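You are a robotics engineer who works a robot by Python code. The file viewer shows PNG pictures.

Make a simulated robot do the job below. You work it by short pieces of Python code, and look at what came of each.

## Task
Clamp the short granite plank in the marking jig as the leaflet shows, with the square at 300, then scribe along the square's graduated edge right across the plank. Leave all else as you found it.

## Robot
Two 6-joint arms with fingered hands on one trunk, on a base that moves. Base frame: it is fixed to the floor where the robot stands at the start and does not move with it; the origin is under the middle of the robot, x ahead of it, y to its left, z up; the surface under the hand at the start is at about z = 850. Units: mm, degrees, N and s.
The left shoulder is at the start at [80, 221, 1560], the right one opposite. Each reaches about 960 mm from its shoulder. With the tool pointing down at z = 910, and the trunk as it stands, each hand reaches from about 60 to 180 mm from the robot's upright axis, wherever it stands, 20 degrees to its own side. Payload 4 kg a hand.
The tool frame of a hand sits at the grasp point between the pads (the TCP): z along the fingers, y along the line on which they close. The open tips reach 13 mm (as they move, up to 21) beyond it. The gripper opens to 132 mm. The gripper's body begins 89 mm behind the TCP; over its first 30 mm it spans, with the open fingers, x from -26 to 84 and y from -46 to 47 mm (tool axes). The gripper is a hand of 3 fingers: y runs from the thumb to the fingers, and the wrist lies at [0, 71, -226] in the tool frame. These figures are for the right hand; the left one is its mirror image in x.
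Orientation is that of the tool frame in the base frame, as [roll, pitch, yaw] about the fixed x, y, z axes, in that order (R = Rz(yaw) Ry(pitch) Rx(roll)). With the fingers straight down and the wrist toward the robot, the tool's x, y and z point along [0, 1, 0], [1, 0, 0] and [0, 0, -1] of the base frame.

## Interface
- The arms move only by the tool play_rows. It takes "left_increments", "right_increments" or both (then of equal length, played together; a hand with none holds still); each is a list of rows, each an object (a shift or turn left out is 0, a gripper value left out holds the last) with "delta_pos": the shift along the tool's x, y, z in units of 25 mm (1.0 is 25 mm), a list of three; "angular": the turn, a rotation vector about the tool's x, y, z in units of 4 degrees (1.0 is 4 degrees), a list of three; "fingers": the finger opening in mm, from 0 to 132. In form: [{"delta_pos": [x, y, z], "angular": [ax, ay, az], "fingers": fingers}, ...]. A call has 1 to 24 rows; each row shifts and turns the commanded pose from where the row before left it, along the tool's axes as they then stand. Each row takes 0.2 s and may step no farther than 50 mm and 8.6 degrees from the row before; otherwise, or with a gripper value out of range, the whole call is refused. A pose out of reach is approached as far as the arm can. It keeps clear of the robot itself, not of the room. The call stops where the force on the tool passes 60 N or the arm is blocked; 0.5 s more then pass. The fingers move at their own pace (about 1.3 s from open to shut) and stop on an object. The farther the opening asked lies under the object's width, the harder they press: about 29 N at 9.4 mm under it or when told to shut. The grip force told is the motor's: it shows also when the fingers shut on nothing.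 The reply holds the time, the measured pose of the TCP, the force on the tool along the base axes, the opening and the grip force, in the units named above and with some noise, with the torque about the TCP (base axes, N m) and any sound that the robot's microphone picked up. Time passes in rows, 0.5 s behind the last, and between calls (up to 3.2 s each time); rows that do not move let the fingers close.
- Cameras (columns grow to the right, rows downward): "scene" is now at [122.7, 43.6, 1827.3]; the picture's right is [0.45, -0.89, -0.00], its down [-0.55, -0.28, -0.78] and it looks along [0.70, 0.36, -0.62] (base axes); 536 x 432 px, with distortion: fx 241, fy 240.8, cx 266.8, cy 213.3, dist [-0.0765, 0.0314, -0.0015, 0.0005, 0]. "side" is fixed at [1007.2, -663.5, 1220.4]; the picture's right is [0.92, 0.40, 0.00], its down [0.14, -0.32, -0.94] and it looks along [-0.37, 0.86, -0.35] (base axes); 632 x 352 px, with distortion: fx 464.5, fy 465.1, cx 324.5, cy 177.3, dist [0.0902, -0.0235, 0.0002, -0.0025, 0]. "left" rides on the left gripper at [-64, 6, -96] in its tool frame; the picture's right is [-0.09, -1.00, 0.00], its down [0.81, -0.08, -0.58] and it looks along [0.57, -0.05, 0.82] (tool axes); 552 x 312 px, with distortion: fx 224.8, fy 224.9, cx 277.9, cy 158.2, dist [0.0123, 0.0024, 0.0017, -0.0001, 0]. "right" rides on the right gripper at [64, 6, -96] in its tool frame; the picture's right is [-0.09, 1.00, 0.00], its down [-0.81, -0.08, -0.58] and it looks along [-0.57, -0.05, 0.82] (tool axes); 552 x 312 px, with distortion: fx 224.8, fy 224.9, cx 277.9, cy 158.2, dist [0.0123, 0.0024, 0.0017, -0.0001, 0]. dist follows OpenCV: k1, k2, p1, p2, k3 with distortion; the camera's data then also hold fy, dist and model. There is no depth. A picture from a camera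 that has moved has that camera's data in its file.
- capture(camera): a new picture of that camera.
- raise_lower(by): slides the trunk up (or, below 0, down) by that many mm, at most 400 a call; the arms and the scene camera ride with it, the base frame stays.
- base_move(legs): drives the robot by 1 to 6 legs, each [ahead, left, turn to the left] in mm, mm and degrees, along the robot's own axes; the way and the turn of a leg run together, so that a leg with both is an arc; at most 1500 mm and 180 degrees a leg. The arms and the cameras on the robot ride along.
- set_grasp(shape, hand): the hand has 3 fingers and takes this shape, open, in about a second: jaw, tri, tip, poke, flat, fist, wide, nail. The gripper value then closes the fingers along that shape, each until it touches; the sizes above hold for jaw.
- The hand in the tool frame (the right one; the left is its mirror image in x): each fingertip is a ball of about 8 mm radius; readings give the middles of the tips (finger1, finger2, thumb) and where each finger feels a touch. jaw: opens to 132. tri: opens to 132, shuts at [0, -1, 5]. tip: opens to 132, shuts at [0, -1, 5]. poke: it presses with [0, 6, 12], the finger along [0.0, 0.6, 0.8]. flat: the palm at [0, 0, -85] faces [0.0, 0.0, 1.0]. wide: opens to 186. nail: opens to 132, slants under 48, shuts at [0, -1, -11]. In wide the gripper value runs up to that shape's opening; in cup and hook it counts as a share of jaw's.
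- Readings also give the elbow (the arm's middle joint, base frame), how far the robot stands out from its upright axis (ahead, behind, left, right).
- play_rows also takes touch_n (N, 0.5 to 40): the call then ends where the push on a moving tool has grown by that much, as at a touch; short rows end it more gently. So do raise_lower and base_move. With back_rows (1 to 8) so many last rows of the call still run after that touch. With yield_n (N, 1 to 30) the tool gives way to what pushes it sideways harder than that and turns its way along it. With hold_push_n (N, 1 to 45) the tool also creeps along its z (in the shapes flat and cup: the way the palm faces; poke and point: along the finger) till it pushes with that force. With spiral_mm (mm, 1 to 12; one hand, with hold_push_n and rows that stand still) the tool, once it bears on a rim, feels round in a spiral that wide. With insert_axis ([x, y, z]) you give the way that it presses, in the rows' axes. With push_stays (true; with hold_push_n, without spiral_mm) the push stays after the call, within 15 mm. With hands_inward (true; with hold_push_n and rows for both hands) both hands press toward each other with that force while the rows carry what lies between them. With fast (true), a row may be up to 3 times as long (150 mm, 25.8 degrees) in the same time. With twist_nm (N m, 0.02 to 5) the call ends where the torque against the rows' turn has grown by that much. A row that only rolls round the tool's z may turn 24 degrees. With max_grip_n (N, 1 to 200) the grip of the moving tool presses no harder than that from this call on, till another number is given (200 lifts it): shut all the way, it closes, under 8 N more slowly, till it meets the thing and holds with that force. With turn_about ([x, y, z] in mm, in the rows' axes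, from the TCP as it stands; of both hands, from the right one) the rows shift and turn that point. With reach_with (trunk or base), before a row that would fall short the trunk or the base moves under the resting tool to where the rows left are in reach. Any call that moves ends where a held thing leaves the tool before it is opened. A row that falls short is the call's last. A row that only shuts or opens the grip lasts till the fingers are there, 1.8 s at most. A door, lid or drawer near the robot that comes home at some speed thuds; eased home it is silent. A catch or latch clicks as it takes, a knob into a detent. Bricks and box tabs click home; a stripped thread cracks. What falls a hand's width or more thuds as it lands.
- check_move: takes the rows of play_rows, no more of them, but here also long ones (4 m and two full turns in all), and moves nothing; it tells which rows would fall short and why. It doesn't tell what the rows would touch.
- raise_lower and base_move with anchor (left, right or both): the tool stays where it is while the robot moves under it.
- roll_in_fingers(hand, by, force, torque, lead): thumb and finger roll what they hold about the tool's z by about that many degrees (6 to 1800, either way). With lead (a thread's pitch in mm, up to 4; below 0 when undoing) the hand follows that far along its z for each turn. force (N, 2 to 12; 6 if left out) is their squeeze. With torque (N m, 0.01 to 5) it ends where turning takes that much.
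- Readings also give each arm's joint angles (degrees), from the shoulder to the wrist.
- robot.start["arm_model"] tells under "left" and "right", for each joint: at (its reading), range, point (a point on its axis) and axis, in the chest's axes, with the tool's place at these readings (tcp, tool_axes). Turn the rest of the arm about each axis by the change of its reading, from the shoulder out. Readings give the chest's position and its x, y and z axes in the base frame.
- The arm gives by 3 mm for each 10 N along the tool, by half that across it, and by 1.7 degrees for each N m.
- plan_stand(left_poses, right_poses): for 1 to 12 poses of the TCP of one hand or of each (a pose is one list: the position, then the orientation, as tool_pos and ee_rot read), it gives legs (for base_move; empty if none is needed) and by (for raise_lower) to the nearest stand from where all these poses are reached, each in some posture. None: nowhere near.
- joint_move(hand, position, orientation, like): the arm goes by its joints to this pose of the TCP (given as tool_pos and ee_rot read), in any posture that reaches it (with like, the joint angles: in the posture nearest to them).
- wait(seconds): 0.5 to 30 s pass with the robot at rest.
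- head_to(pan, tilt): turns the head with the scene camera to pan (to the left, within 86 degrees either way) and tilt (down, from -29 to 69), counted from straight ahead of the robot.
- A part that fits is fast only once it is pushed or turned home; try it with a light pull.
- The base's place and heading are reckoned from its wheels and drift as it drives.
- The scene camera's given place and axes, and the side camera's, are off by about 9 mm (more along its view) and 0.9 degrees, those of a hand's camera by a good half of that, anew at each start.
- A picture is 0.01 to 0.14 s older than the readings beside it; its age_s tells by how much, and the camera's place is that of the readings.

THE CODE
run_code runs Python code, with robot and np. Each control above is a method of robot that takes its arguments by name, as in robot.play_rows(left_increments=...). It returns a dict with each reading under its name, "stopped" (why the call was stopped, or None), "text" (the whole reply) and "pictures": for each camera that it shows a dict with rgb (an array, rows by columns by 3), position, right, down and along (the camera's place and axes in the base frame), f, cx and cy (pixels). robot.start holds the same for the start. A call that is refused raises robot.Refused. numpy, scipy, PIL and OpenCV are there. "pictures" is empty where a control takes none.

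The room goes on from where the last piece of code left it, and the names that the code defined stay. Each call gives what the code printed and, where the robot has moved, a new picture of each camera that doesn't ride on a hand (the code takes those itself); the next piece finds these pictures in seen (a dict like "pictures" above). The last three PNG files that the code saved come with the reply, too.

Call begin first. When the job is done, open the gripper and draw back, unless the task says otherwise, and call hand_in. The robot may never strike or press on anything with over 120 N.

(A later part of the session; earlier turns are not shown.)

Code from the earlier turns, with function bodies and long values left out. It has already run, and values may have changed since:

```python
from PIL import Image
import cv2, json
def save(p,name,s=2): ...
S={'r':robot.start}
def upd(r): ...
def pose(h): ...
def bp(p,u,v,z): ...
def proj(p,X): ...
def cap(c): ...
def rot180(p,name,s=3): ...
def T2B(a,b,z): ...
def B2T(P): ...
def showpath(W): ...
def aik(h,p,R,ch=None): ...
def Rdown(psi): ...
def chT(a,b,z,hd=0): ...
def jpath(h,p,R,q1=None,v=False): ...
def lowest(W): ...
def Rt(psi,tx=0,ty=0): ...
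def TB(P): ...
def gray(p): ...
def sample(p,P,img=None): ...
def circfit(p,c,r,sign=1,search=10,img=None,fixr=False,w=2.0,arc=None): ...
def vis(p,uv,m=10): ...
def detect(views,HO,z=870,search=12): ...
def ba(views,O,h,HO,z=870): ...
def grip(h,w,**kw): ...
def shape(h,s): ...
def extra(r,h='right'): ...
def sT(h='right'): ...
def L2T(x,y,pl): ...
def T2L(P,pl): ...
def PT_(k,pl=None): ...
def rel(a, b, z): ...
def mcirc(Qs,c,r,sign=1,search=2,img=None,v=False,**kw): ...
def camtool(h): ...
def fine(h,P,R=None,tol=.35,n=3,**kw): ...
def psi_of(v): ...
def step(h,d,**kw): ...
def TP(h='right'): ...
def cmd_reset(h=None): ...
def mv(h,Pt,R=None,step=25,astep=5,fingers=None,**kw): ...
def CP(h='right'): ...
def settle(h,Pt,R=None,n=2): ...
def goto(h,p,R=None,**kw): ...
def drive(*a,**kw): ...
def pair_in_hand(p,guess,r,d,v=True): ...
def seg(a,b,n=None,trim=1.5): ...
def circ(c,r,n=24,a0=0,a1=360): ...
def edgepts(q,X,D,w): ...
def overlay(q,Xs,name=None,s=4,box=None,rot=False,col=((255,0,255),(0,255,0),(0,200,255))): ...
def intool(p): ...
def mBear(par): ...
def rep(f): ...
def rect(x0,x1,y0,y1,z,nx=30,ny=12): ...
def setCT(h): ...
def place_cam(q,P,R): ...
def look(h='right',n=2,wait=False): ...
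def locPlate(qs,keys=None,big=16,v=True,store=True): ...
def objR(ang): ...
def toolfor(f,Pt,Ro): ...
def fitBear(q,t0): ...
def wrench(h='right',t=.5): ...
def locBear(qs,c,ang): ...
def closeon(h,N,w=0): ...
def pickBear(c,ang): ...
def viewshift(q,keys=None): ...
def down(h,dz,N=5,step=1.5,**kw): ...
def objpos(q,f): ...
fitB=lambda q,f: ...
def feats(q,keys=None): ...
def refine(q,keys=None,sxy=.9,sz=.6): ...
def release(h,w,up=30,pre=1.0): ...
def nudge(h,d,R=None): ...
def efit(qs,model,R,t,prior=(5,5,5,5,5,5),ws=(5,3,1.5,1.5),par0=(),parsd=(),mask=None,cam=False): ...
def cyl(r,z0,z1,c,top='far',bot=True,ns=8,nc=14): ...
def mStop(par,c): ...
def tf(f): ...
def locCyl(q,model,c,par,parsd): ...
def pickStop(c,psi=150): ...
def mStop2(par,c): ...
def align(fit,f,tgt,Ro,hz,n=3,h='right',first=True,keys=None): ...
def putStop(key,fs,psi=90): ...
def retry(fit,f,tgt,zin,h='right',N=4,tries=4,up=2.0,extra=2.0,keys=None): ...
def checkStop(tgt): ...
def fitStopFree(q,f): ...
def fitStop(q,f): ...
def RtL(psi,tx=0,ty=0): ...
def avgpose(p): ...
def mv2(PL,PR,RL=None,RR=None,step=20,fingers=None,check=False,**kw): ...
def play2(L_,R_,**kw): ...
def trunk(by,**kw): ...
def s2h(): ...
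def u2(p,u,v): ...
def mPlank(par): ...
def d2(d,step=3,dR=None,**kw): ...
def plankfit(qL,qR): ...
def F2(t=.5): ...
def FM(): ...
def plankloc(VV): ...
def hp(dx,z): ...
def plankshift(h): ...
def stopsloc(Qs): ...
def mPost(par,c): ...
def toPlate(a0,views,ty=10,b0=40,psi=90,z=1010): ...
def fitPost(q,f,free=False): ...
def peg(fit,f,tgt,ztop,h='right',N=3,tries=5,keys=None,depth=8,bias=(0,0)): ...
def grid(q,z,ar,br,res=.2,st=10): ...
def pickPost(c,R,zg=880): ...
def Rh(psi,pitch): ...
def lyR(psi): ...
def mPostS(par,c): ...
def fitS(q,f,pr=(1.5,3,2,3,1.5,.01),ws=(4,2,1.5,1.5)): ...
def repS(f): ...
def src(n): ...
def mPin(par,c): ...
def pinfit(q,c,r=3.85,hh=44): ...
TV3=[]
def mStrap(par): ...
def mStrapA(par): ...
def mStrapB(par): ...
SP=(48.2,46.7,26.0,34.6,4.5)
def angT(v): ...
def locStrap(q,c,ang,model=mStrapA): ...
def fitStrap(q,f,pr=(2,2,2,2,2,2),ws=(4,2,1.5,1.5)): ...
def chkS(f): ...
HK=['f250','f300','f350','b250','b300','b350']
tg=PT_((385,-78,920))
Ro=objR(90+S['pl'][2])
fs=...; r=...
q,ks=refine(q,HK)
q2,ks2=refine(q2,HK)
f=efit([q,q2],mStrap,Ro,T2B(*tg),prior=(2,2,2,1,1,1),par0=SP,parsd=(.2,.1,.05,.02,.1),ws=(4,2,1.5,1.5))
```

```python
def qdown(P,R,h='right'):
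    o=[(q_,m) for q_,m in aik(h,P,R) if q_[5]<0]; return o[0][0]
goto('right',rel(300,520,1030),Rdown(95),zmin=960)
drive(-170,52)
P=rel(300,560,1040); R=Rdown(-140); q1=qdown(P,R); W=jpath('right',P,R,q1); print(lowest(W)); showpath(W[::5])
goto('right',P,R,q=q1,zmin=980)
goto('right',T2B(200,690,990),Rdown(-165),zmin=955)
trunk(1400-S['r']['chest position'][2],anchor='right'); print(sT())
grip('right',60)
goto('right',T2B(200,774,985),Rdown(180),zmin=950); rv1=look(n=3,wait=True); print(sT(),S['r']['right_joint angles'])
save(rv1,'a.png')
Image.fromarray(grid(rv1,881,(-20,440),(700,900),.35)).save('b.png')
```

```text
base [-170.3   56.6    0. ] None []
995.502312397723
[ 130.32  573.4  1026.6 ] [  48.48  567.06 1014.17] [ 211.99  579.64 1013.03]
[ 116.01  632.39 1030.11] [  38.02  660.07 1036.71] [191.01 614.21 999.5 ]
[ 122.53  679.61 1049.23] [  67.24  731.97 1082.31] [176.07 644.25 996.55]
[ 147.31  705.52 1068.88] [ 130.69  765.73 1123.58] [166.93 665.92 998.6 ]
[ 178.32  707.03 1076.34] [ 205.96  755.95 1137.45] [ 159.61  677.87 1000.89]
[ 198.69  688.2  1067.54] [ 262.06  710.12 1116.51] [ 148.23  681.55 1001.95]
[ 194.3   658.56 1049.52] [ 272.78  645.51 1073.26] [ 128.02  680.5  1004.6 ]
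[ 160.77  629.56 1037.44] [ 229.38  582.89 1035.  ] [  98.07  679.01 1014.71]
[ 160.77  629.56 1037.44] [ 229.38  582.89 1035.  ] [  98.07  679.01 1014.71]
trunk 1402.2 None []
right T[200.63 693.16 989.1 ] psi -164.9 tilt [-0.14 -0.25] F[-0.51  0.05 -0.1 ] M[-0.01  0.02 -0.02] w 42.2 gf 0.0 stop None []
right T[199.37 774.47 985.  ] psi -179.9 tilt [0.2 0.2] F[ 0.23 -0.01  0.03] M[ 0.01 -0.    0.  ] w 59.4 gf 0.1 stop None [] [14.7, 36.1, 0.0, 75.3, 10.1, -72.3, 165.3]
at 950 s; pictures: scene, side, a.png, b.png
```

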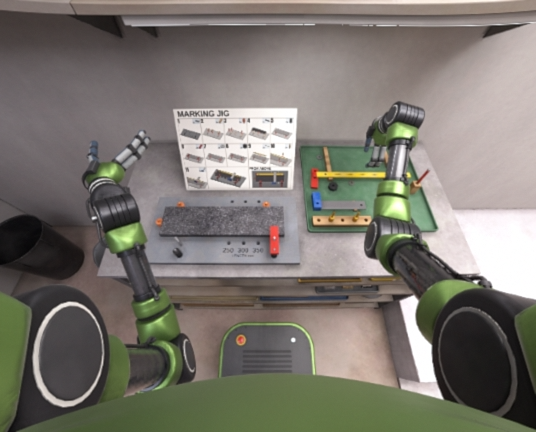

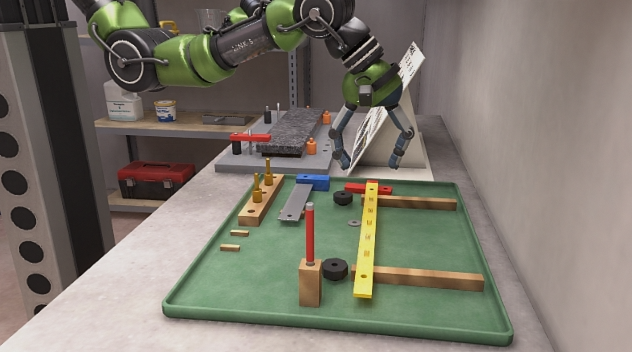

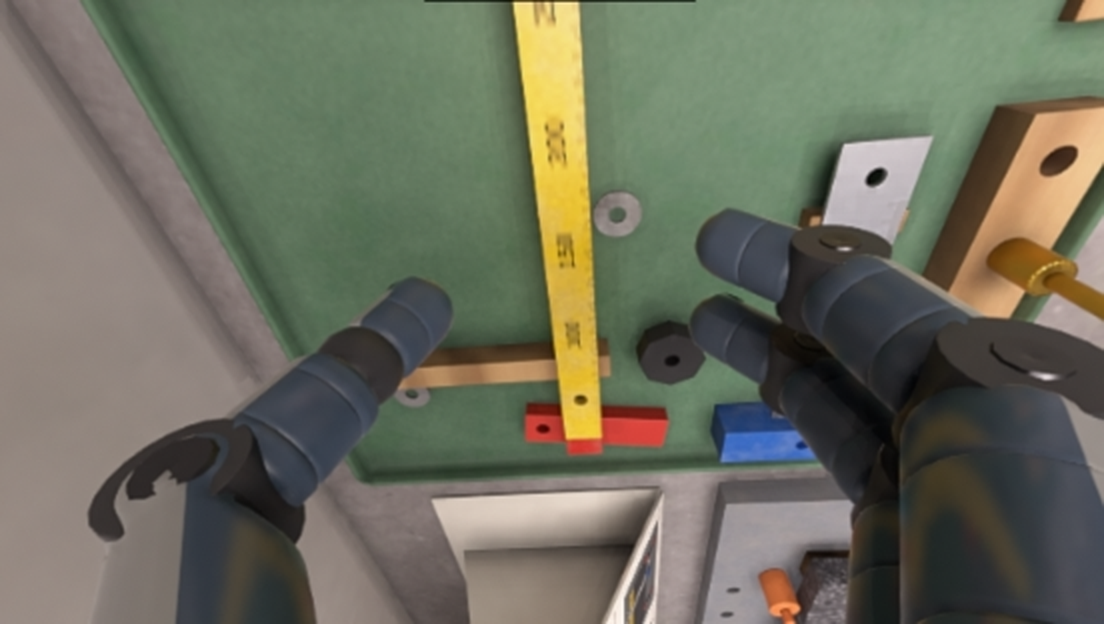

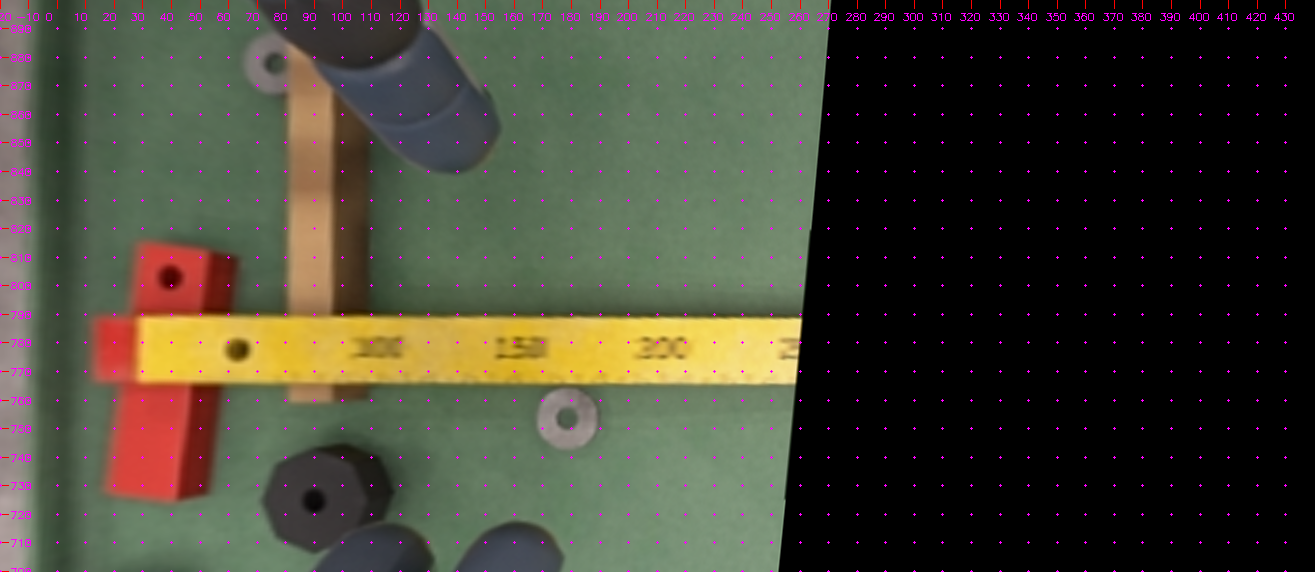

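```python
im=np.vstack([grid(TV3[1],881,(-20,440),(750,810),.35),grid(TV3[0],881,(-20,440),(750,810),.35),grid(TV3[4],881,(-20,440),(750,810),.35),grid(TV3[3],881,(-20,440),(750,810),.35),grid(TV3[2],881,(-20,440),(750,810),.35)])
Image.fromarray(im).save('a.png')
# rule frame: origin = left hole, top face; +x along rule
def mRule(par):
    L0,L1,Wd,d,r=par
    return [seg((-L0,-Wd/2,0),(-L0,Wd/2,0),8),seg((L1,-Wd/2,0),(L1,Wd/2,0),8),seg((-L0,Wd/2,0),(L1,Wd/2,0),80),seg((-L0,-Wd/2,0),(L1,-Wd/2,0),80),circ((0,0,0),r),circ((d,0,0),r)]
RP=(50,350,24,310,4.4)
fr=efit(rv1,mRule,objR(0),T2B(63,777.5,881),prior=(2,2,2,.1,.1,1),par0=RP,parsd=(1,.1,1,.1,.3),ws=(4,2,1.5,1.5)); print(tf(fr),angT(fr['R'][:,0]),fr['par'],fr['med'],fr['inl'])
```

```text
[ 62.88 777.78 880.84] -0.14719096956913585 [ 50.52 350.    23.11 310.     3.96] 0.11496377563560592 1.0
at 950 s; pictures: a.png
```

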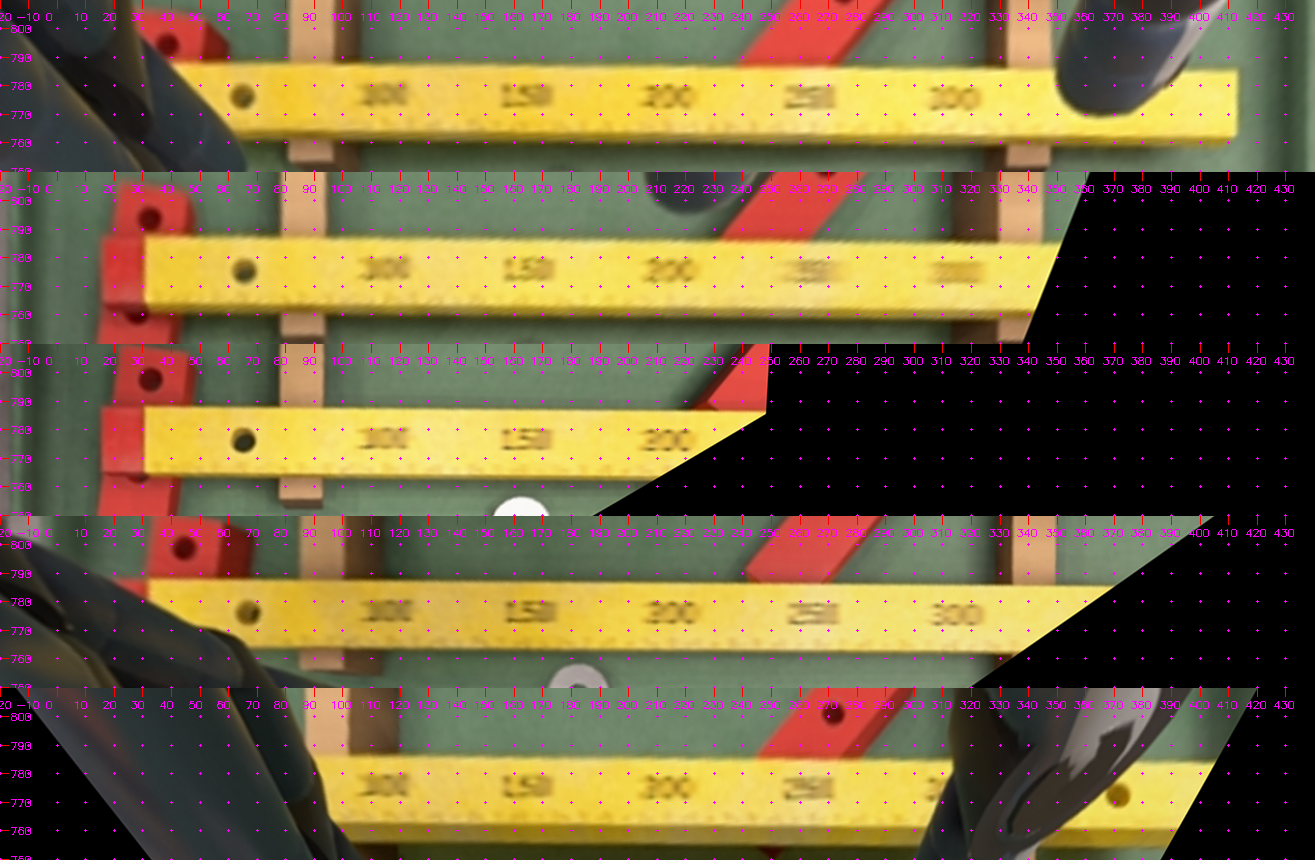

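```python
RP=(50,350,23.5,310,4.3)
grip('right',38)
g=np.array([213,777.4,881.])
mv('right',g+[0,0,35],Rdown(180),step=15); q=look(wait=True)
fr=efit([q,rv1],mRule,fr['R'],fr['t'],prior=(2,2,2,.1,.1,1),par0=RP,parsd=(.1,.1,1,.1,.3),ws=(4,2,1.5,1.5)); print(tf(fr),angT(fr['R'][:,0]),fr['par'],fr['med'],fr['inl'])
g=B2T(fr['t']+fr['R']@[150,0,0]); g[2]=880.5; print(g)
r=mv('right',g,step=3,touch_n=3); print(sT())
grip('right',30); closeon('right',14); print(S['r']['right_fingertips'])
def fitRule(q,f,pr=(2,2,2,2,1,1),ws=(4,2,1.5,1.5)):
    return efit(intool(q),mRule,f['R'],f['t'],prior=pr,par0=RP,parsd=(.1,.1,.05,.02,.1),ws=ws)
q=look(); frt=dict(R=q['tR'].T@fr['R'],t=q['tR'].T@(fr['t']-q['tp'])); frt=fitRule(q,frt,ws=(7,4,2,1.5,1.5)); rep(frt)
down('right',-8,N=0,step=2); q=look(wait=True); frt=fitRule(q,frt,ws=(7,4,2,1.5,1.5)); rep(frt); print(sT())
overlay(intool(q),frt['X'],'a.png',s=3,box=(150,0,450,312))
```

```text
[ 61.46 777.27 879.65] -0.192352255746825 [ 50.05 350.    23.07 310.     4.03] 0.258147121695898 0.7406015037593985
[211.46 776.76 880.5 ]
right T[211.02 775.4  880.6 ] psi 179.7 tilt [ 0.1 -0.1] F[-0.02 -0.41  0.5 ] M[0.03 0.01 0.01] w 37.6 gf 0.0 stop None []
right T[210.99 776.03 880.1 ] psi 179.7 tilt [ 0.1 -0.1] F[ 0.2  -0.17 -0.17] M[-0.04  0.02 -0.01] w 19.8 gf 14.7 stop None ['right_touch: [[11.1, 11.3, 5.2], [-12.3, 10.1, 4.8], [-0.1, -11.5, 3.7]]']
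[[11.7, 16.9, 5.0], [-11.7, 17.3, 4.4], [-0.8, -18.4, 3.3]]
t [-151.43    0.85    0.6 ] rpy [ 0.69 -0.42 -0.37] par [ 50.   350.    23.49 310.     4.25] med 0.09 inl 0.97 n 113 sd [0.75 0.04 0.31 0.98 0.11 0.01]
t [-152.56    1.4    -0.62] rpy [ 1.72 -0.98 -0.55] par [ 50.   350.    23.5  310.     4.19] med 0.12 inl 0.97 n 113 sd [0.76 0.04 0.31 1.02 0.11 0.02]
right T[211.04 776.54 886.5 ] psi 179.7 tilt [ 0.1 -0.1] F[-0.07  0.18 -1.4 ] M[0.   0.   0.01] w 19.7 gf 13.5 stop None ['right_touch: [[11.4, 11.0, 4.8], [-11.7, 10.9, 5.1], [-0.2, -11.6, 2.9]]']
Traceback (most recent call last):
  File "code145", line 13, in <module>
    overlay(intool(q),frt['X'],'a.png',s=3,box=(150,0,450,312))
    ~~~~~~~^^^^^^^^^^^^^^^^^^^^^^^^^^^^^^^^^^^^^^^^^^^^^^^^^^^^
  File "code40", line 48, in overlay
    for u,v in uv: cv2.circle(im,(int(round((u-box[0]+.5)*s-.5)),int(round((v-box[1]+.5)*s-.5))),1,c,-1)
                   ~~~~~~~~~~^^^^^^^^^^^^^^^^^^^^^^^^^^^^^^^^^^^^^^^^^^^^^^^^^^^^^^^^^^^^^^^^^^^^^^^^^^^
cv2.error: OpenCV(4.12.0) :-1: error: (-5:Bad argument) in function 'circle'
> Overload resolution failed:
>  - Can't parse 'center'. Sequence item with index 1 has a wrong type
>  - Can't parse 'center'. Sequence item with index 1 has a wrong type
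at 962 s; pictures: scene, side
```

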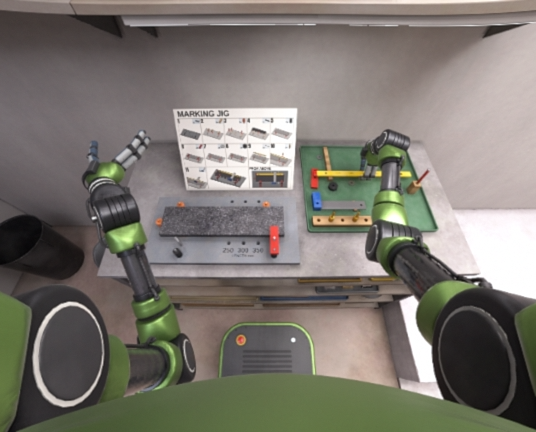

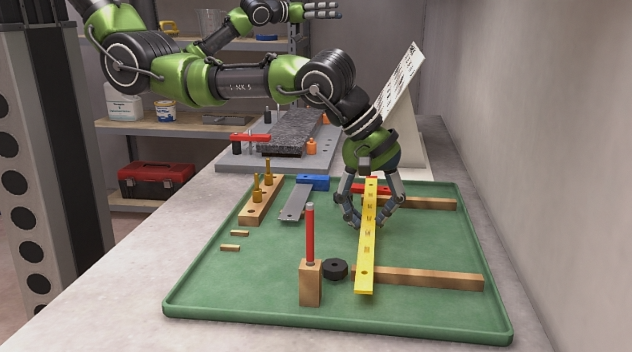

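```python
def overlay(q,Xs,name=None,s=4,box=None,rot=False,col=((255,0,255),(0,255,0),(0,200,255))):
    if isinstance(Xs,np.ndarray): Xs=[Xs]
    uvs=[]
    for X in Xs:
        X=X[(X-q['position'])@q['along']>10]; uv=proj(q,X); uvs.append(uv[(uv[:,0]>-5)&(uv[:,0]<q['rgb'].shape[1]+5)&(uv[:,1]>-5)&(uv[:,1]<q['rgb'].shape[0]+5)])
    al=np.vstack(uvs)
    if box is None: box=(max(0,int(al[:,0].min())-25),max(0,int(al[:,1].min())-25),min(552,int(al[:,0].max())+25),min(312,int(al[:,1].max())+25))
    im=cv2.resize(q['rgb'][box[1]:box[3],box[0]:box[2]],None,fx=s,fy=s,interpolation=cv2.INTER_CUBIC)
    for uv,c in zip(uvs,col):
        for u,v in uv: cv2.circle(im,(int(round((u-box[0]+.5)*s-.5)),int(round((v-box[1]+.5)*s-.5))),1,c,-1)
    if rot: im=im[::-1,::-1]
    if name: Image.fromarray(im).save(name)
    return im
mv('right',(256,812,889),step=6); print(sT())
q=look(wait=True); frt=fitRule(q,frt,ws=(7,4,2,1.5,1.5)); rep(frt)
r=down('right',12,N=2,step=1); print(sT())
release('right',38,up=60,pre=0); q=look(wait=True); save(q,'a.png'); print(sT())
```

```text
right T[256.57 812.28 887.2 ] psi 179.7 tilt [ 0.1 -0.1] F[-0.29 -0.64 -2.3 ] M[ 0.    0.01 -0.01] w 18.3 gf 13.6 stop None ['right_touch: [[11.1, 10.9, 5.6], [-12.2, 10.9, 4.8], [0.2, -12.2, 4.3]]']
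t [-152.15    0.55   -0.35] rpy [ 0.03 -0.98 -0.56] par [ 50.   350.    23.51 310.     4.19] med 0.11 inl 0.96 n 113 sd [0.77 0.04 0.33 0.99 0.11 0.01]
right T[256.25 810.5  880.8 ] psi 179.7 tilt [ 0.1 -0.1] F[-0.86  0.98  0.1 ] M[ 0.01 -0.01 -0.01] w 18.7 gf 14.2 stop stopped in row 11 (right hand): the force on the tool changed by as much as was asked; the commanded pose now lies on the row's line, as far along as the tool got ['right_touch: [[10.8, 10.3, 4.8], [-13.2, 11.8, 5.0], [-0.9, -12.6, 3.8]]', "stopped in row 11 (right hand): the force on the tool changed by as much as was asked; the commanded pose now lies on the row's line, as far along as the tool got"]
right T[255.4  812.94 941.2 ] psi 179.7 tilt [ 0.1 -0. ] F[-0.26  0.   -0.09] M[ 0.04 -0.01 -0.02] w 36.8 gf 0.1 stop None []
at 972 s; pictures: scene, side, a.png
```

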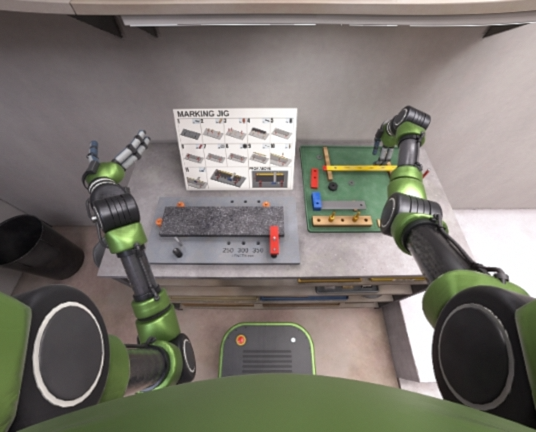

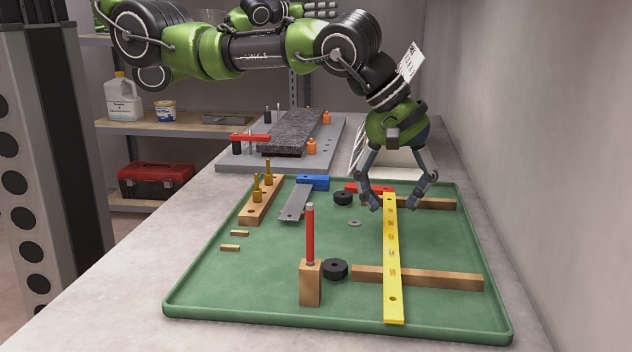

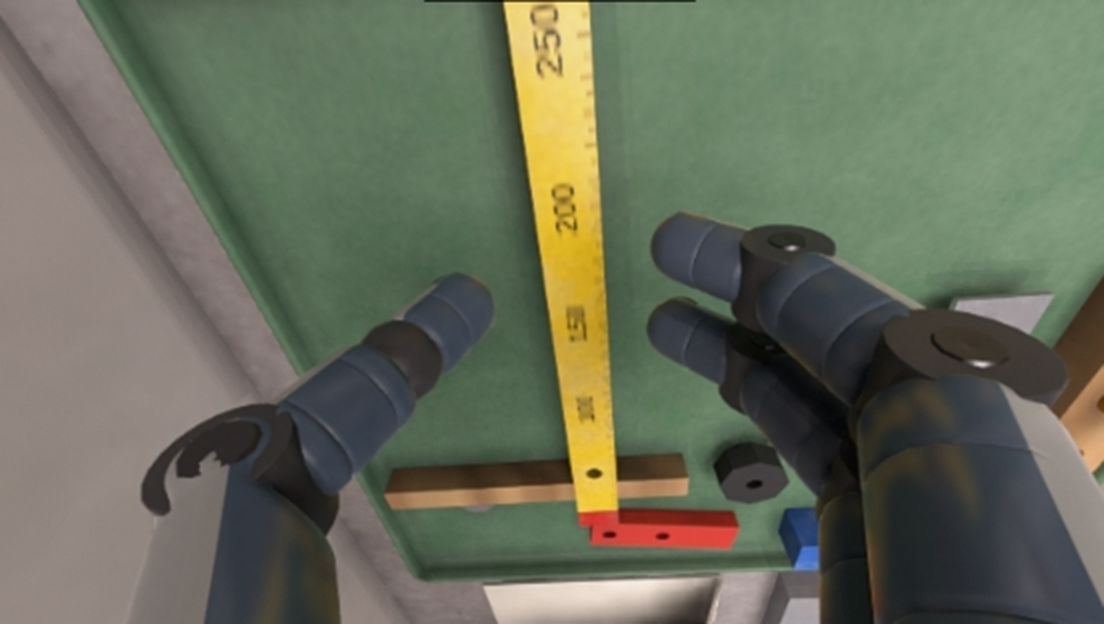

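```python
p_=TV3[4]; print('leaflet base corner',B2T(bp(p_,551-707/3,311-177/3,850)))
goto('right',T2B(60,740,965),Rdown(-105),zmin=925); q=look(wait=True)
Image.fromarray(grid(q,868,(-100,140),(680,860),.25)).save('b.png'); save(q,'a.png')
```

```text
leaflet base corner [-68.35 912.31 850.  ]
[255.4  812.94 941.2 ] [255.   730.93 928.2 ] [255.86 894.94 928.2 ]
[224.16 801.98 941.73] [238.2  720.69 932.25] [210.28 882.16 925.23]
[193.57 790.99 943.63] [222.57 713.52 936.4 ] [164.94 866.65 924.93]
[163.54 780.03 946.71] [207.22 709.71 940.33] [120.5  848.29 927.18]
[133.91 769.07 950.79] [191.03 709.21 943.88] [ 77.58 827.03 931.78]
[104.42 757.91 955.79] [172.79 711.61 947.11] [ 36.77 802.85 938.51]
[ 74.85 746.2  961.69] [151.39 716.11 950.29] [ -1.34 775.8  947.1 ]
[ 60. 740. 965.] [139.21 718.78 952.  ] [-19.21 761.22 952.  ]
Traceback (most recent call last):
  File "code147", line 2, in <module>
    goto('right',T2B(60,740,965),Rdown(-105),zmin=925); q=look(wait=True)
    ~~~~^^^^^^^^^^^^^^^^^^^^^^^^^^^^^^^^^^^^^^^^^^^^^^
  File "code38", line 24, in goto
    r=_goto(h,p,R,**kw); cmd_reset(h); return r
  File "code24", line 22, in goto
    if lowest(W)<zmin: showpath(W); raise Exception('too low %.0f'%lowest(W))
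                                    ^^^^^^^^^^^^^^^^^^^^^^^^^^^^^^^^^^^^^^^^^
Exception: too low 925
at 972 s; pictures: none, as the robot has not moved
```

```python
goto('right',T2B(60,740,965),Rdown(-105),zmin=915); q=look(wait=True)
Image.fromarray(grid(q,868,(-100,140),(680,860),.25)).save('b.png'); save(q,'a.png')
```

```text
at 976 s; pictures: scene, side, b.png, a.png
```

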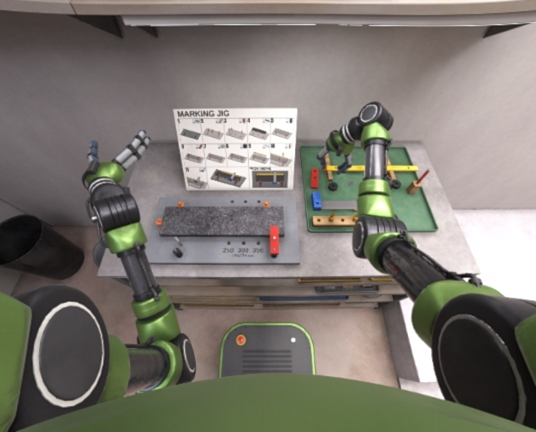

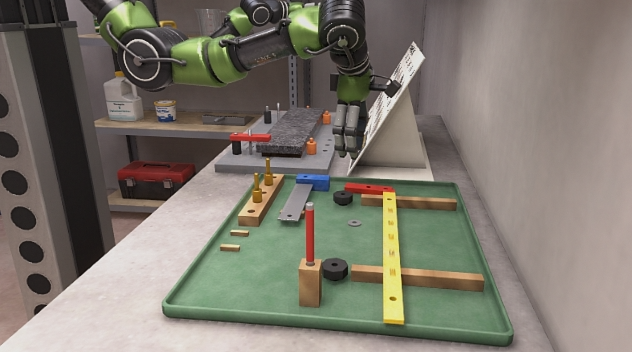

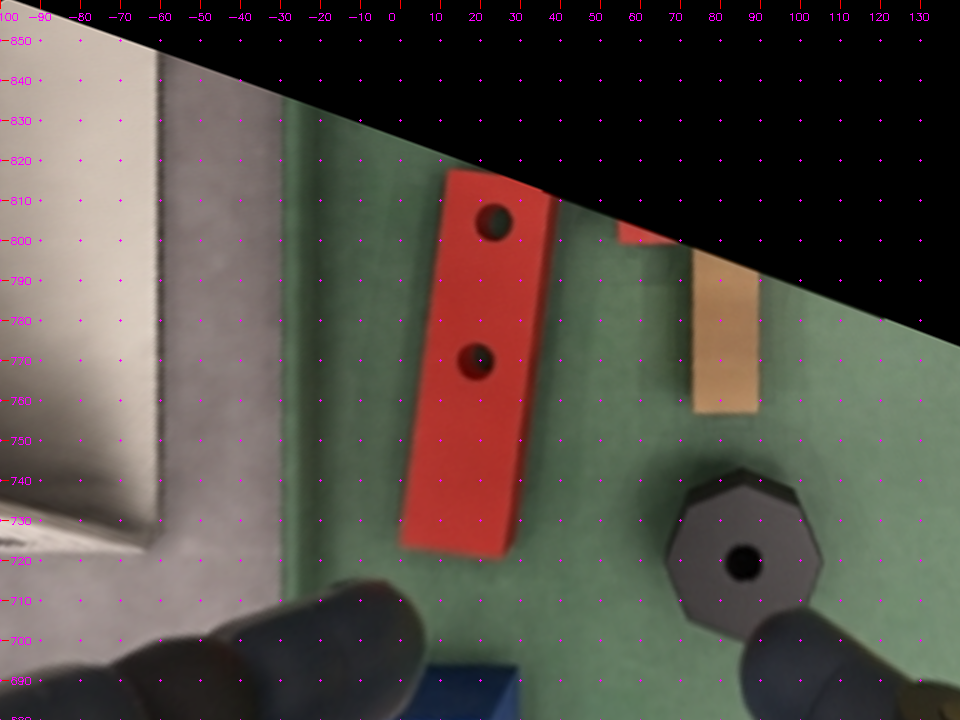

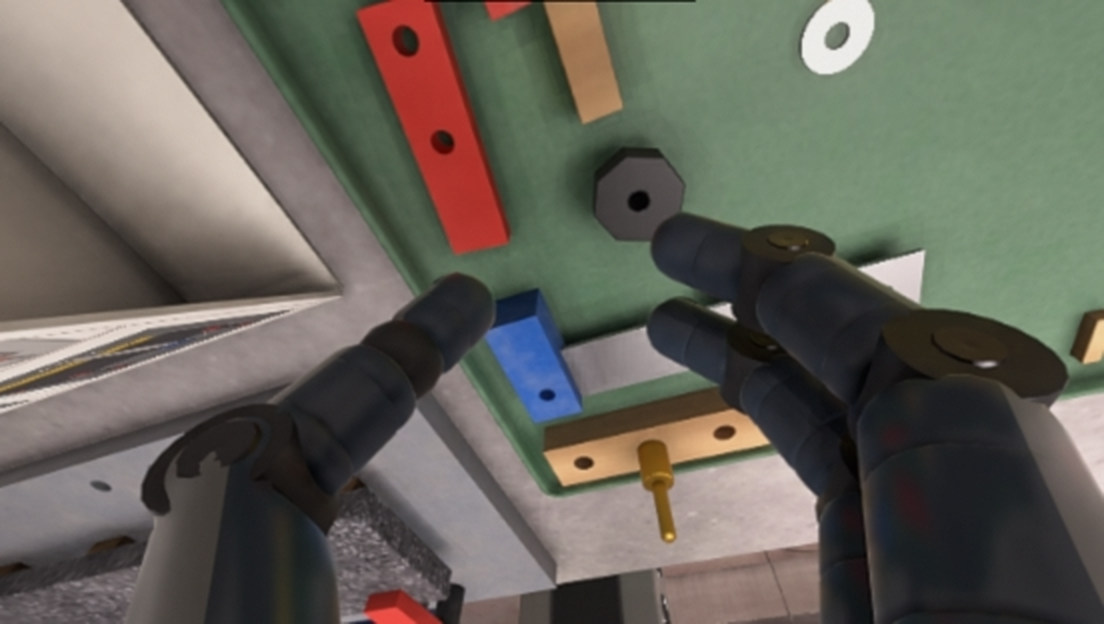

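```python
c,ang=locStrap(q,(19,770),-97.7,mStrap)
grip('right',34)
u=np.array([np.cos(np.radians(ang)),np.sin(np.radians(ang)),0]); g=c-2*u
mv('right',(g[0]+3,g[1],935),Rdown(ang),step=10,touch_n=3); mv('right',(g[0],g[1],900),step=6,touch_n=3); q=look(wait=True); c,ang=locStrap(q,c,ang,mStrap); g=c-2*u
mv('right',(g[0],g[1],886),Rdown(ang),step=3,touch_n=3); q=look(); c,ang=locStrap(q,c,ang,mStrap); print(q['tR'].T@(T2B(*c)-q['tp']))
r=mv('right',(g[0],g[1],873),step=2,touch_n=3); print(sT())
q=look(); c,ang=locStrap(q,c,ang,mStrap); print(q['tR'].T@(T2B(*c)-q['tp'])); save(q,'a.png')
```

```text
[ 19.31 770.03 869.23] -97.41106578774503 0.12 1.0
[ 18.67 769.61 868.81] -97.33567190322829 0.12 1.0
[ 19.51 769.7  868.73] -97.35934714520624 0.12 0.98
[-1.1   1.76 17.89]
right T[ 18.64 772.41 872.5 ] psi -97.3 tilt [0.11 0.09] F[0.31 0.33 1.4 ] M[-0.03 -0.   -0.03] w 34.1 gf 0.0 stop None []
[ 19.18 769.72 868.33] -97.32143513016037 0.12 0.99
[-2.05  1.1   3.82]
at 986 s; pictures: scene, side, a.png
```

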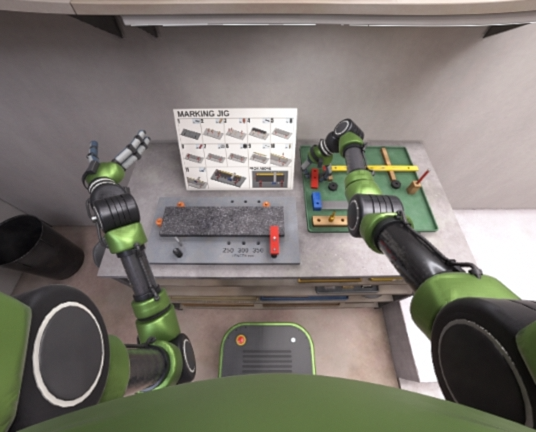

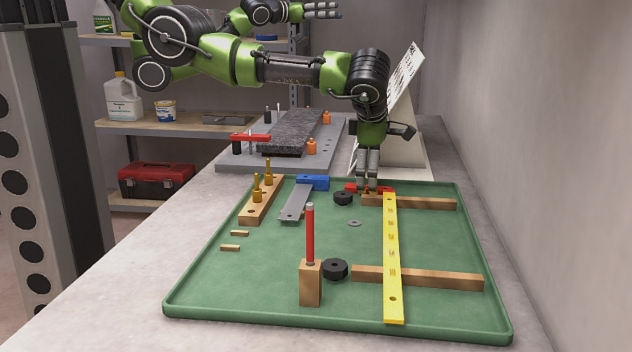

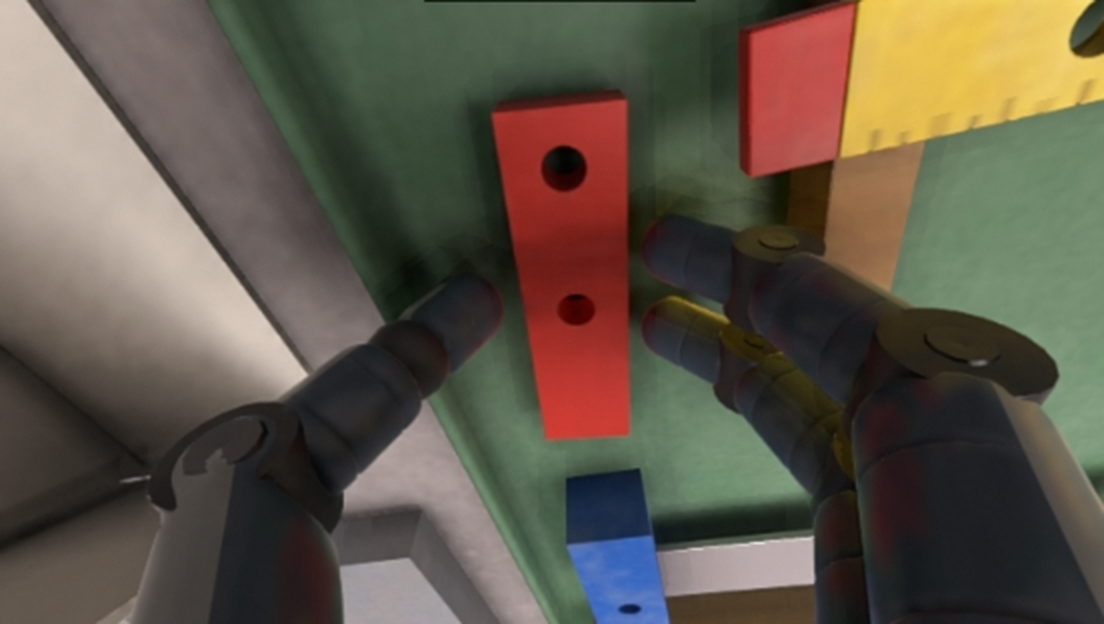

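```python
grip('right',30)
r=upd(robot.play_rows(right_increments=[{}]*7,hold_push_n=8)); print(sT())
r=upd(robot.play_rows(right_increments=[{'fingers':0.}]+[{}]*6,hold_push_n=8,max_grip_n=14)); cmd_reset('right'); print(sT(),S['r']['right_fingertips'])
q=look(); fs=dict(R=q['tR'].T@objR(ang),t=q['tR'].T@(T2B(*c)-q['tp'])); fs=fitStrap(q,fs,ws=(7,4,2,1.5,1.5)); rep(fs)
down('right',-14,N=0,step=2)
for i in range(2):
    upd(robot.wait(seconds=2)); q=look(); fs=fitStrap(q,fs); rep(fs); print(sT())
overlay(intool(q),fs['X'],'a.png',s=5)
```

```text
right T[ 17.82 774.22 870.8 ] psi -97.2 tilt [-0.12 -0.19] F[ 0.16 -1.59  6.61] M[0.   0.01 0.02] w 30.2 gf 0.0 stop None ['right_touch: [[12.9, 22.2, 14.6], [-10.0, 22.9, 13.5], [1.0, -24.7, 13.8]]']
right T[ 18.28 773.98 870.6 ] psi -97.5 tilt [-0.01 -0.1 ] F[-0.95 -0.29  7.33] M[-0.04 -0.05  0.01] w 24.1 gf 14.0 stop None ['right_touch: [[12.0, 13.7, 7.6], [-11.0, 14.1, 7.2], [0.5, -14.8, 5.1]]'] [[11.5, 18.1, 4.7], [-12.0, 17.7, 4.5], [-0.1, -20.2, 3.5]]
t [-2.86 -0.64  1.51] rpy [  -0.19    0.07 -179.97] par [47.93 46.57 25.92 34.62  4.65] med 0.12 inl 0.96 n 125 sd [0.08 0.02 0.14 0.38 0.16 0.03]
t [-2.92 -0.47  1.91] rpy [ -2.29  -0.21 179.97] par [47.99 46.54 25.9  34.62  4.64] med 0.13 inl 0.96 n 125 sd [0.08 0.02 0.14 0.4  0.16 0.04]
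right T[ 16.62 772.28 878.5 ] psi -97.5 tilt [ 0.09 -0.11] F[ 0.04  0.03 -0.63] M[-0.02 -0.    0.  ] w 23.3 gf 14.0 stop None ['right_touch: [[12.0, 11.8, 5.0], [-12.2, 12.0, 5.6], [-0.9, -14.3, 2.6]]']
t [-2.96 -0.48  1.95] rpy [ -2.38  -0.17 179.98] par [47.97 46.55 25.91 34.62  4.64] med 0.12 inl 0.96 n 127 sd [0.08 0.02 0.14 0.4  0.16 0.03]
right T[ 16.62 772.28 878.5 ] psi -97.5 tilt [ 0.09 -0.11] F[ 0.05  0.07 -0.84] M[ 0.01 -0.02  0.03] w 23.3 gf 13.8 stop None ['right_touch: [[11.7, 12.0, 5.0], [-11.2, 11.7, 5.0], [-1.3, -14.3, 2.8]]']
at 996 s; pictures: scene, side, a.png
```

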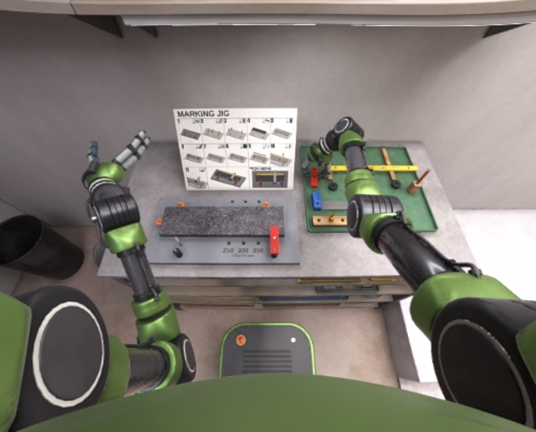

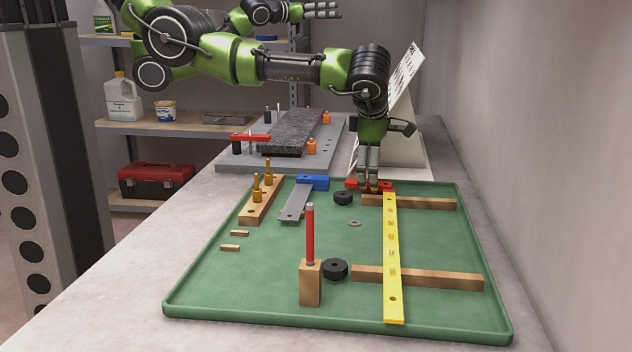

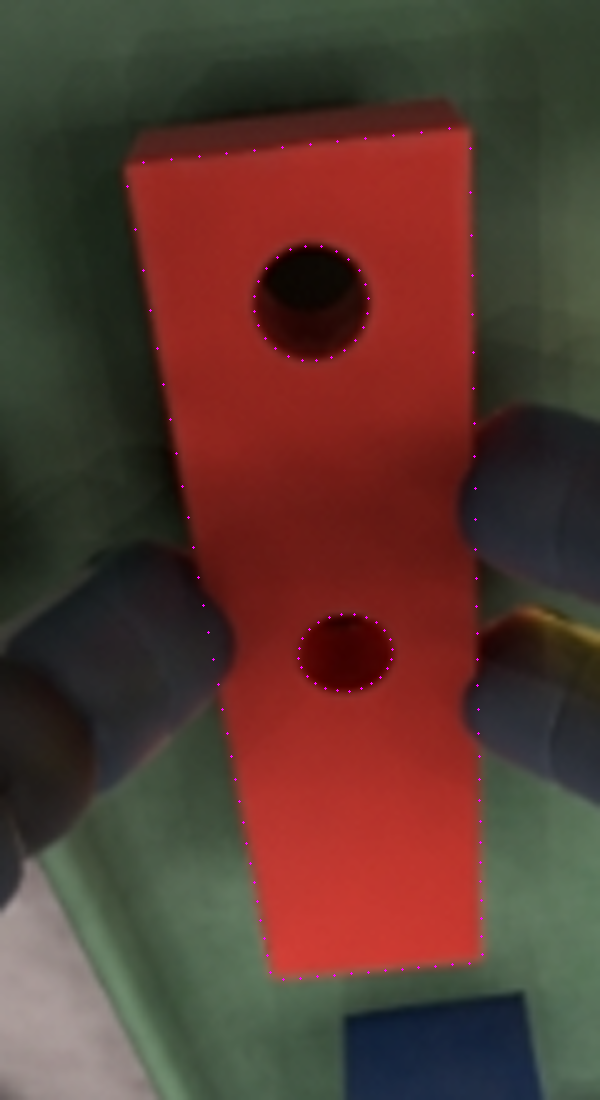

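```python
def chkS(f):
    q=look(); f=fitStrap(q,f); rep(f); print(sT()[:120])
    if not 21<S['r']['right_grip_width']<26.5 or f['t'][2]>3.3: raise Exception('grip')
    return f,q
mv('right',(22,765,920),step=8); mv('right',(70,720,965),step=15); fs,q=chkS(fs)
goto('right',T2B(110,640,1000),Rdown(-110),zmin=940); fs,q=chkS(fs)
trunk(1540-S['r']['chest position'][2],anchor='right'); fs,q=chkS(fs)
P=rel(290,530,1005); R=Rdown(95); q1=qdown(P,R); W=jpath('right',P,R,q1); print(lowest(W),len(W)); showpath(W[::5])
goto('right',P,R,q=q1,zmin=950); fs,q=chkS(fs)
```

```text
t [-2.86 -1.53  2.43] rpy [   1.42    1.07 -179.82] par [48.01 46.48 25.91 34.62  4.69] med 0.13 inl 0.88 n 127 sd [0.09 0.02 0.17 0.47 0.18 0.04]
right T[ 72.47 720.69 964.5 ] psi -97.5 tilt [ 0. -0.] F[-0.59  0.49 -0.6 ] M[0.01 0.02 0.02] w 21.7 gf 14.0 stop None [
t [-2.78 -1.24  2.22] rpy [  0.94   0.9  179.93] par [47.97 46.56 25.92 34.62  4.64] med 0.13 inl 0.94 n 127 sd [0.08 0.02 0.14 0.44 0.17 0.04]
right T[ 109.66  638.86 1001.1 ] psi -109.9 tilt [-0.09  0.03] F[-0.4 -0.3 -1.1] M[0.04 0.03 0.  ] w 22.5 gf 13.9 stop N
trunk 1540.5 None ['right_touch: [[12.6, 12.0, 4.7], [-12.4, 12.0, 4.7], [0.4, -13.5, 4.0]]']
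t [-2.71 -1.24  2.18] rpy [  0.79   0.9  179.94] par [47.98 46.53 25.9  34.62  4.67] med 0.13 inl 0.91 n 126 sd [0.08 0.02 0.15 0.43 0.17 0.04]
right T[111.08 638.02 999.8 ] psi -109.9 tilt [-0.03 -0.09] F[-0.68  0.51 -0.8 ] M[-0.01  0.   -0.04] w 22.5 gf 14.1 sto
950.7533047684224 34
[111.08 638.02 999.8 ] [188.18 610.09 986.8 ] [ 33.97 665.92 986.8 ]
[142.51 672.37 998.04] [ 224.44  681.59 1007.83] [ 66.74 670.68 964.14]
[ 148.33  702.   1010.08] [ 210.29  744.73 1045.13] [ 93.51 673.62 954.55]
[ 131.81  715.5  1019.69] [ 153.35  778.68 1069.07] [113.97 670.58 952.18]
[ 107.79  705.56 1017.74] [  81.99  770.18 1063.04] [132.3  658.84 953.63]
[  94.36  671.74 1006.97] [  30.46  718.45 1032.06] [153.96 638.22 959.89]
[ 103.23  620.7  1000.29] [ 21.54 635.56 999.67] [181.94 611.18 975.64]
[ 103.23  620.7  1000.29] [ 21.54 635.56 999.67] [181.94 611.18 975.64]
t [-3.28 -1.04  2.65] rpy [  3.17   3.06 179.3 ] par [48.52 46.55 26.03 34.6   4.66] med 0.16 inl 0.79 n 126 sd [0.09 0.03 0.17 0.53 0.21 0.05]
right T[ 118.77  587.56 1006.2 ] psi 95.3 tilt [ 0.21 -0.08] F[-0.57 -0.87 -0.7 ] M[-0.02 -0.03  0.01] w 22.3 gf 13.7 st
at 1011 s; pictures: scene, side
```

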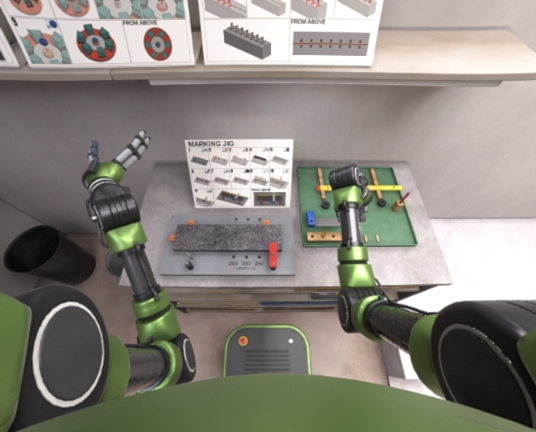

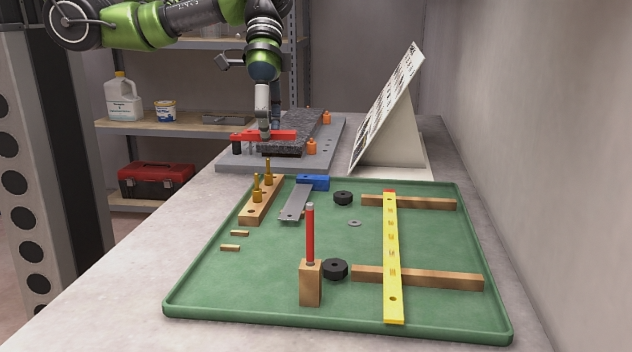

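```python
mv('right',(CP()[0],CP()[1],975),step=10)
drive(-520,10); mv('right',(CP()[0],CP()[1],932),step=10); fs,q=chkS(fs)
overlay(intool(q),fs['X'],'a.png',s=4)
```

```text
base [-534.4   14.    -1.1] None []
t [-2.88 -0.3   1.99] rpy [ -1.45  -1.16 179.82] par [47.83 46.51 25.93 34.62  4.69] med 0.14 inl 0.87 n 126 sd [0.08 0.03 0.16 0.39 0.17 0.04]
right T[-235.65  539.96  934.9 ] psi 94.6 tilt [ 0.21 -0.08] F[-1.03 -0.32 -0.2 ] M[-0.01 -0.02  0.01] w 24.5 gf 14.3 st
at 1016 s; pictures: scene, side, a.png
```

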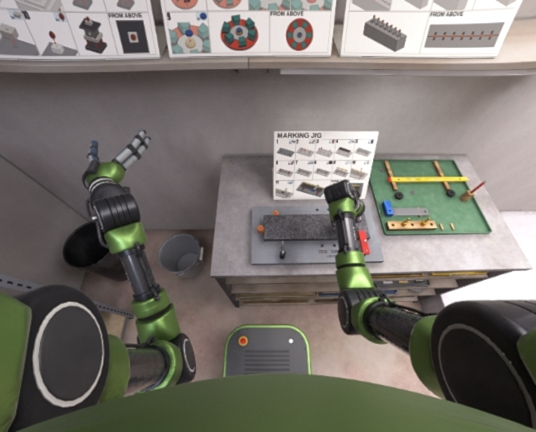

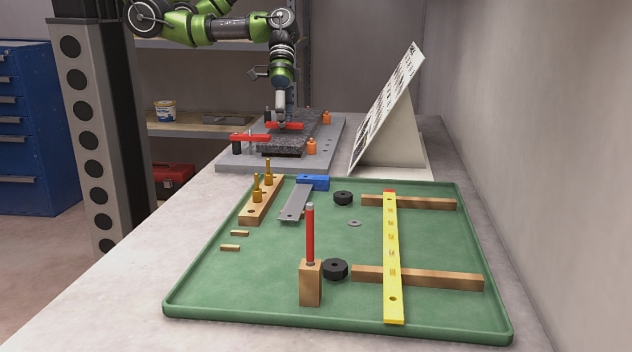

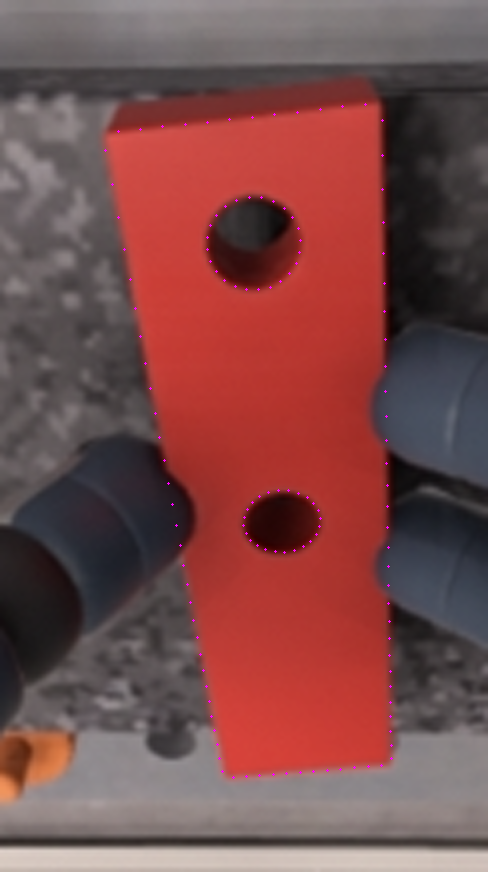

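```python
sc=seen['scene']; print('shelf foot',B2T(bp(sc,131,316,0)),'left elbow',B2T(np.array(S['r']['left_elbow'])),'hand',B2T(pose('left')[0]),S['r']['stands out'])
mv('right',(CP()[0],575,945),step=10)
drive(-715,-40); fs,q=chkS(fs)
qs=[]
for a,b in [(-330,490),(-440,490)]:
    mv('right',(CP()[0],CP()[1],962)); mv('right',(a,b,962),Rdown(90),step=20); qs.append(look(wait=True))
locPlate(qs,keys=HK+['sL','qL']); fs,q=chkS(fs)
rot180(qs[1],'a.png',2)
```

```text
shelf foot [-1483.58   320.49     0.  ] left elbow [-755.28   91.27 1160.4 ] hand [-924.53  600.82 1325.4 ] [598.0, 290.0, 484.0, 356.0]
base [-716.1  -41.2    0. ] None []
t [-2.97 -0.51  2.44] rpy [ -1.2   -1.78 179.88] par [47.86 46.51 25.94 34.62  4.72] med 0.14 inl 0.87 n 127 sd [0.09 0.02 0.17 0.4  0.17 0.04]
right T[-428.97  523.91  946.6 ] psi 95.5 tilt [ 0.42 -0.16] F[ 0.6 -0.8 -0.7] M[0.02 0.02 0.  ] w 23.7 gf 14.2 stop Non
 view 0 ['f250', 'f300', 'f350'] mean [0.   0.06] sd [0.08 0.04]
 view 1 ['f300'] mean [-0.01 -0.18] sd [0. 0.]
plate [-542.75  555.76   -0.17] change [-6.49  1.98 -0.18]
t [-1.46 -0.27  0.38] rpy [  0.    -1.07 179.13] par [48.18 46.7  26.01 34.6   4.51] med 0.45 inl 0.51 n 49 sd [0.22 0.05 0.33 0.79 0.32 0.1 ]
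right T[-440.01  488.38  960.9 ] psi 90.2 tilt [-0.2 -0.1] F[-0.16  0.15 -0.08] M[-0.01  0.01 -0.01] w 0.0 gf 14.1 stop 
Traceback (most recent call last):
  File "code153", line 7, in <module>
    locPlate(qs,keys=HK+['sL','qL']); fs,q=chkS(fs)
                                           ~~~~^^^^
  File "code151", line 3, in chkS
    if not 21<S['r']['right_grip_width']<26.5 or f['t'][2]>3.3: raise Exception('grip')
                                                                ^^^^^^^^^^^^^^^^^^^^^^^
Exception: grip
at 1026 s; pictures: scene, side
```

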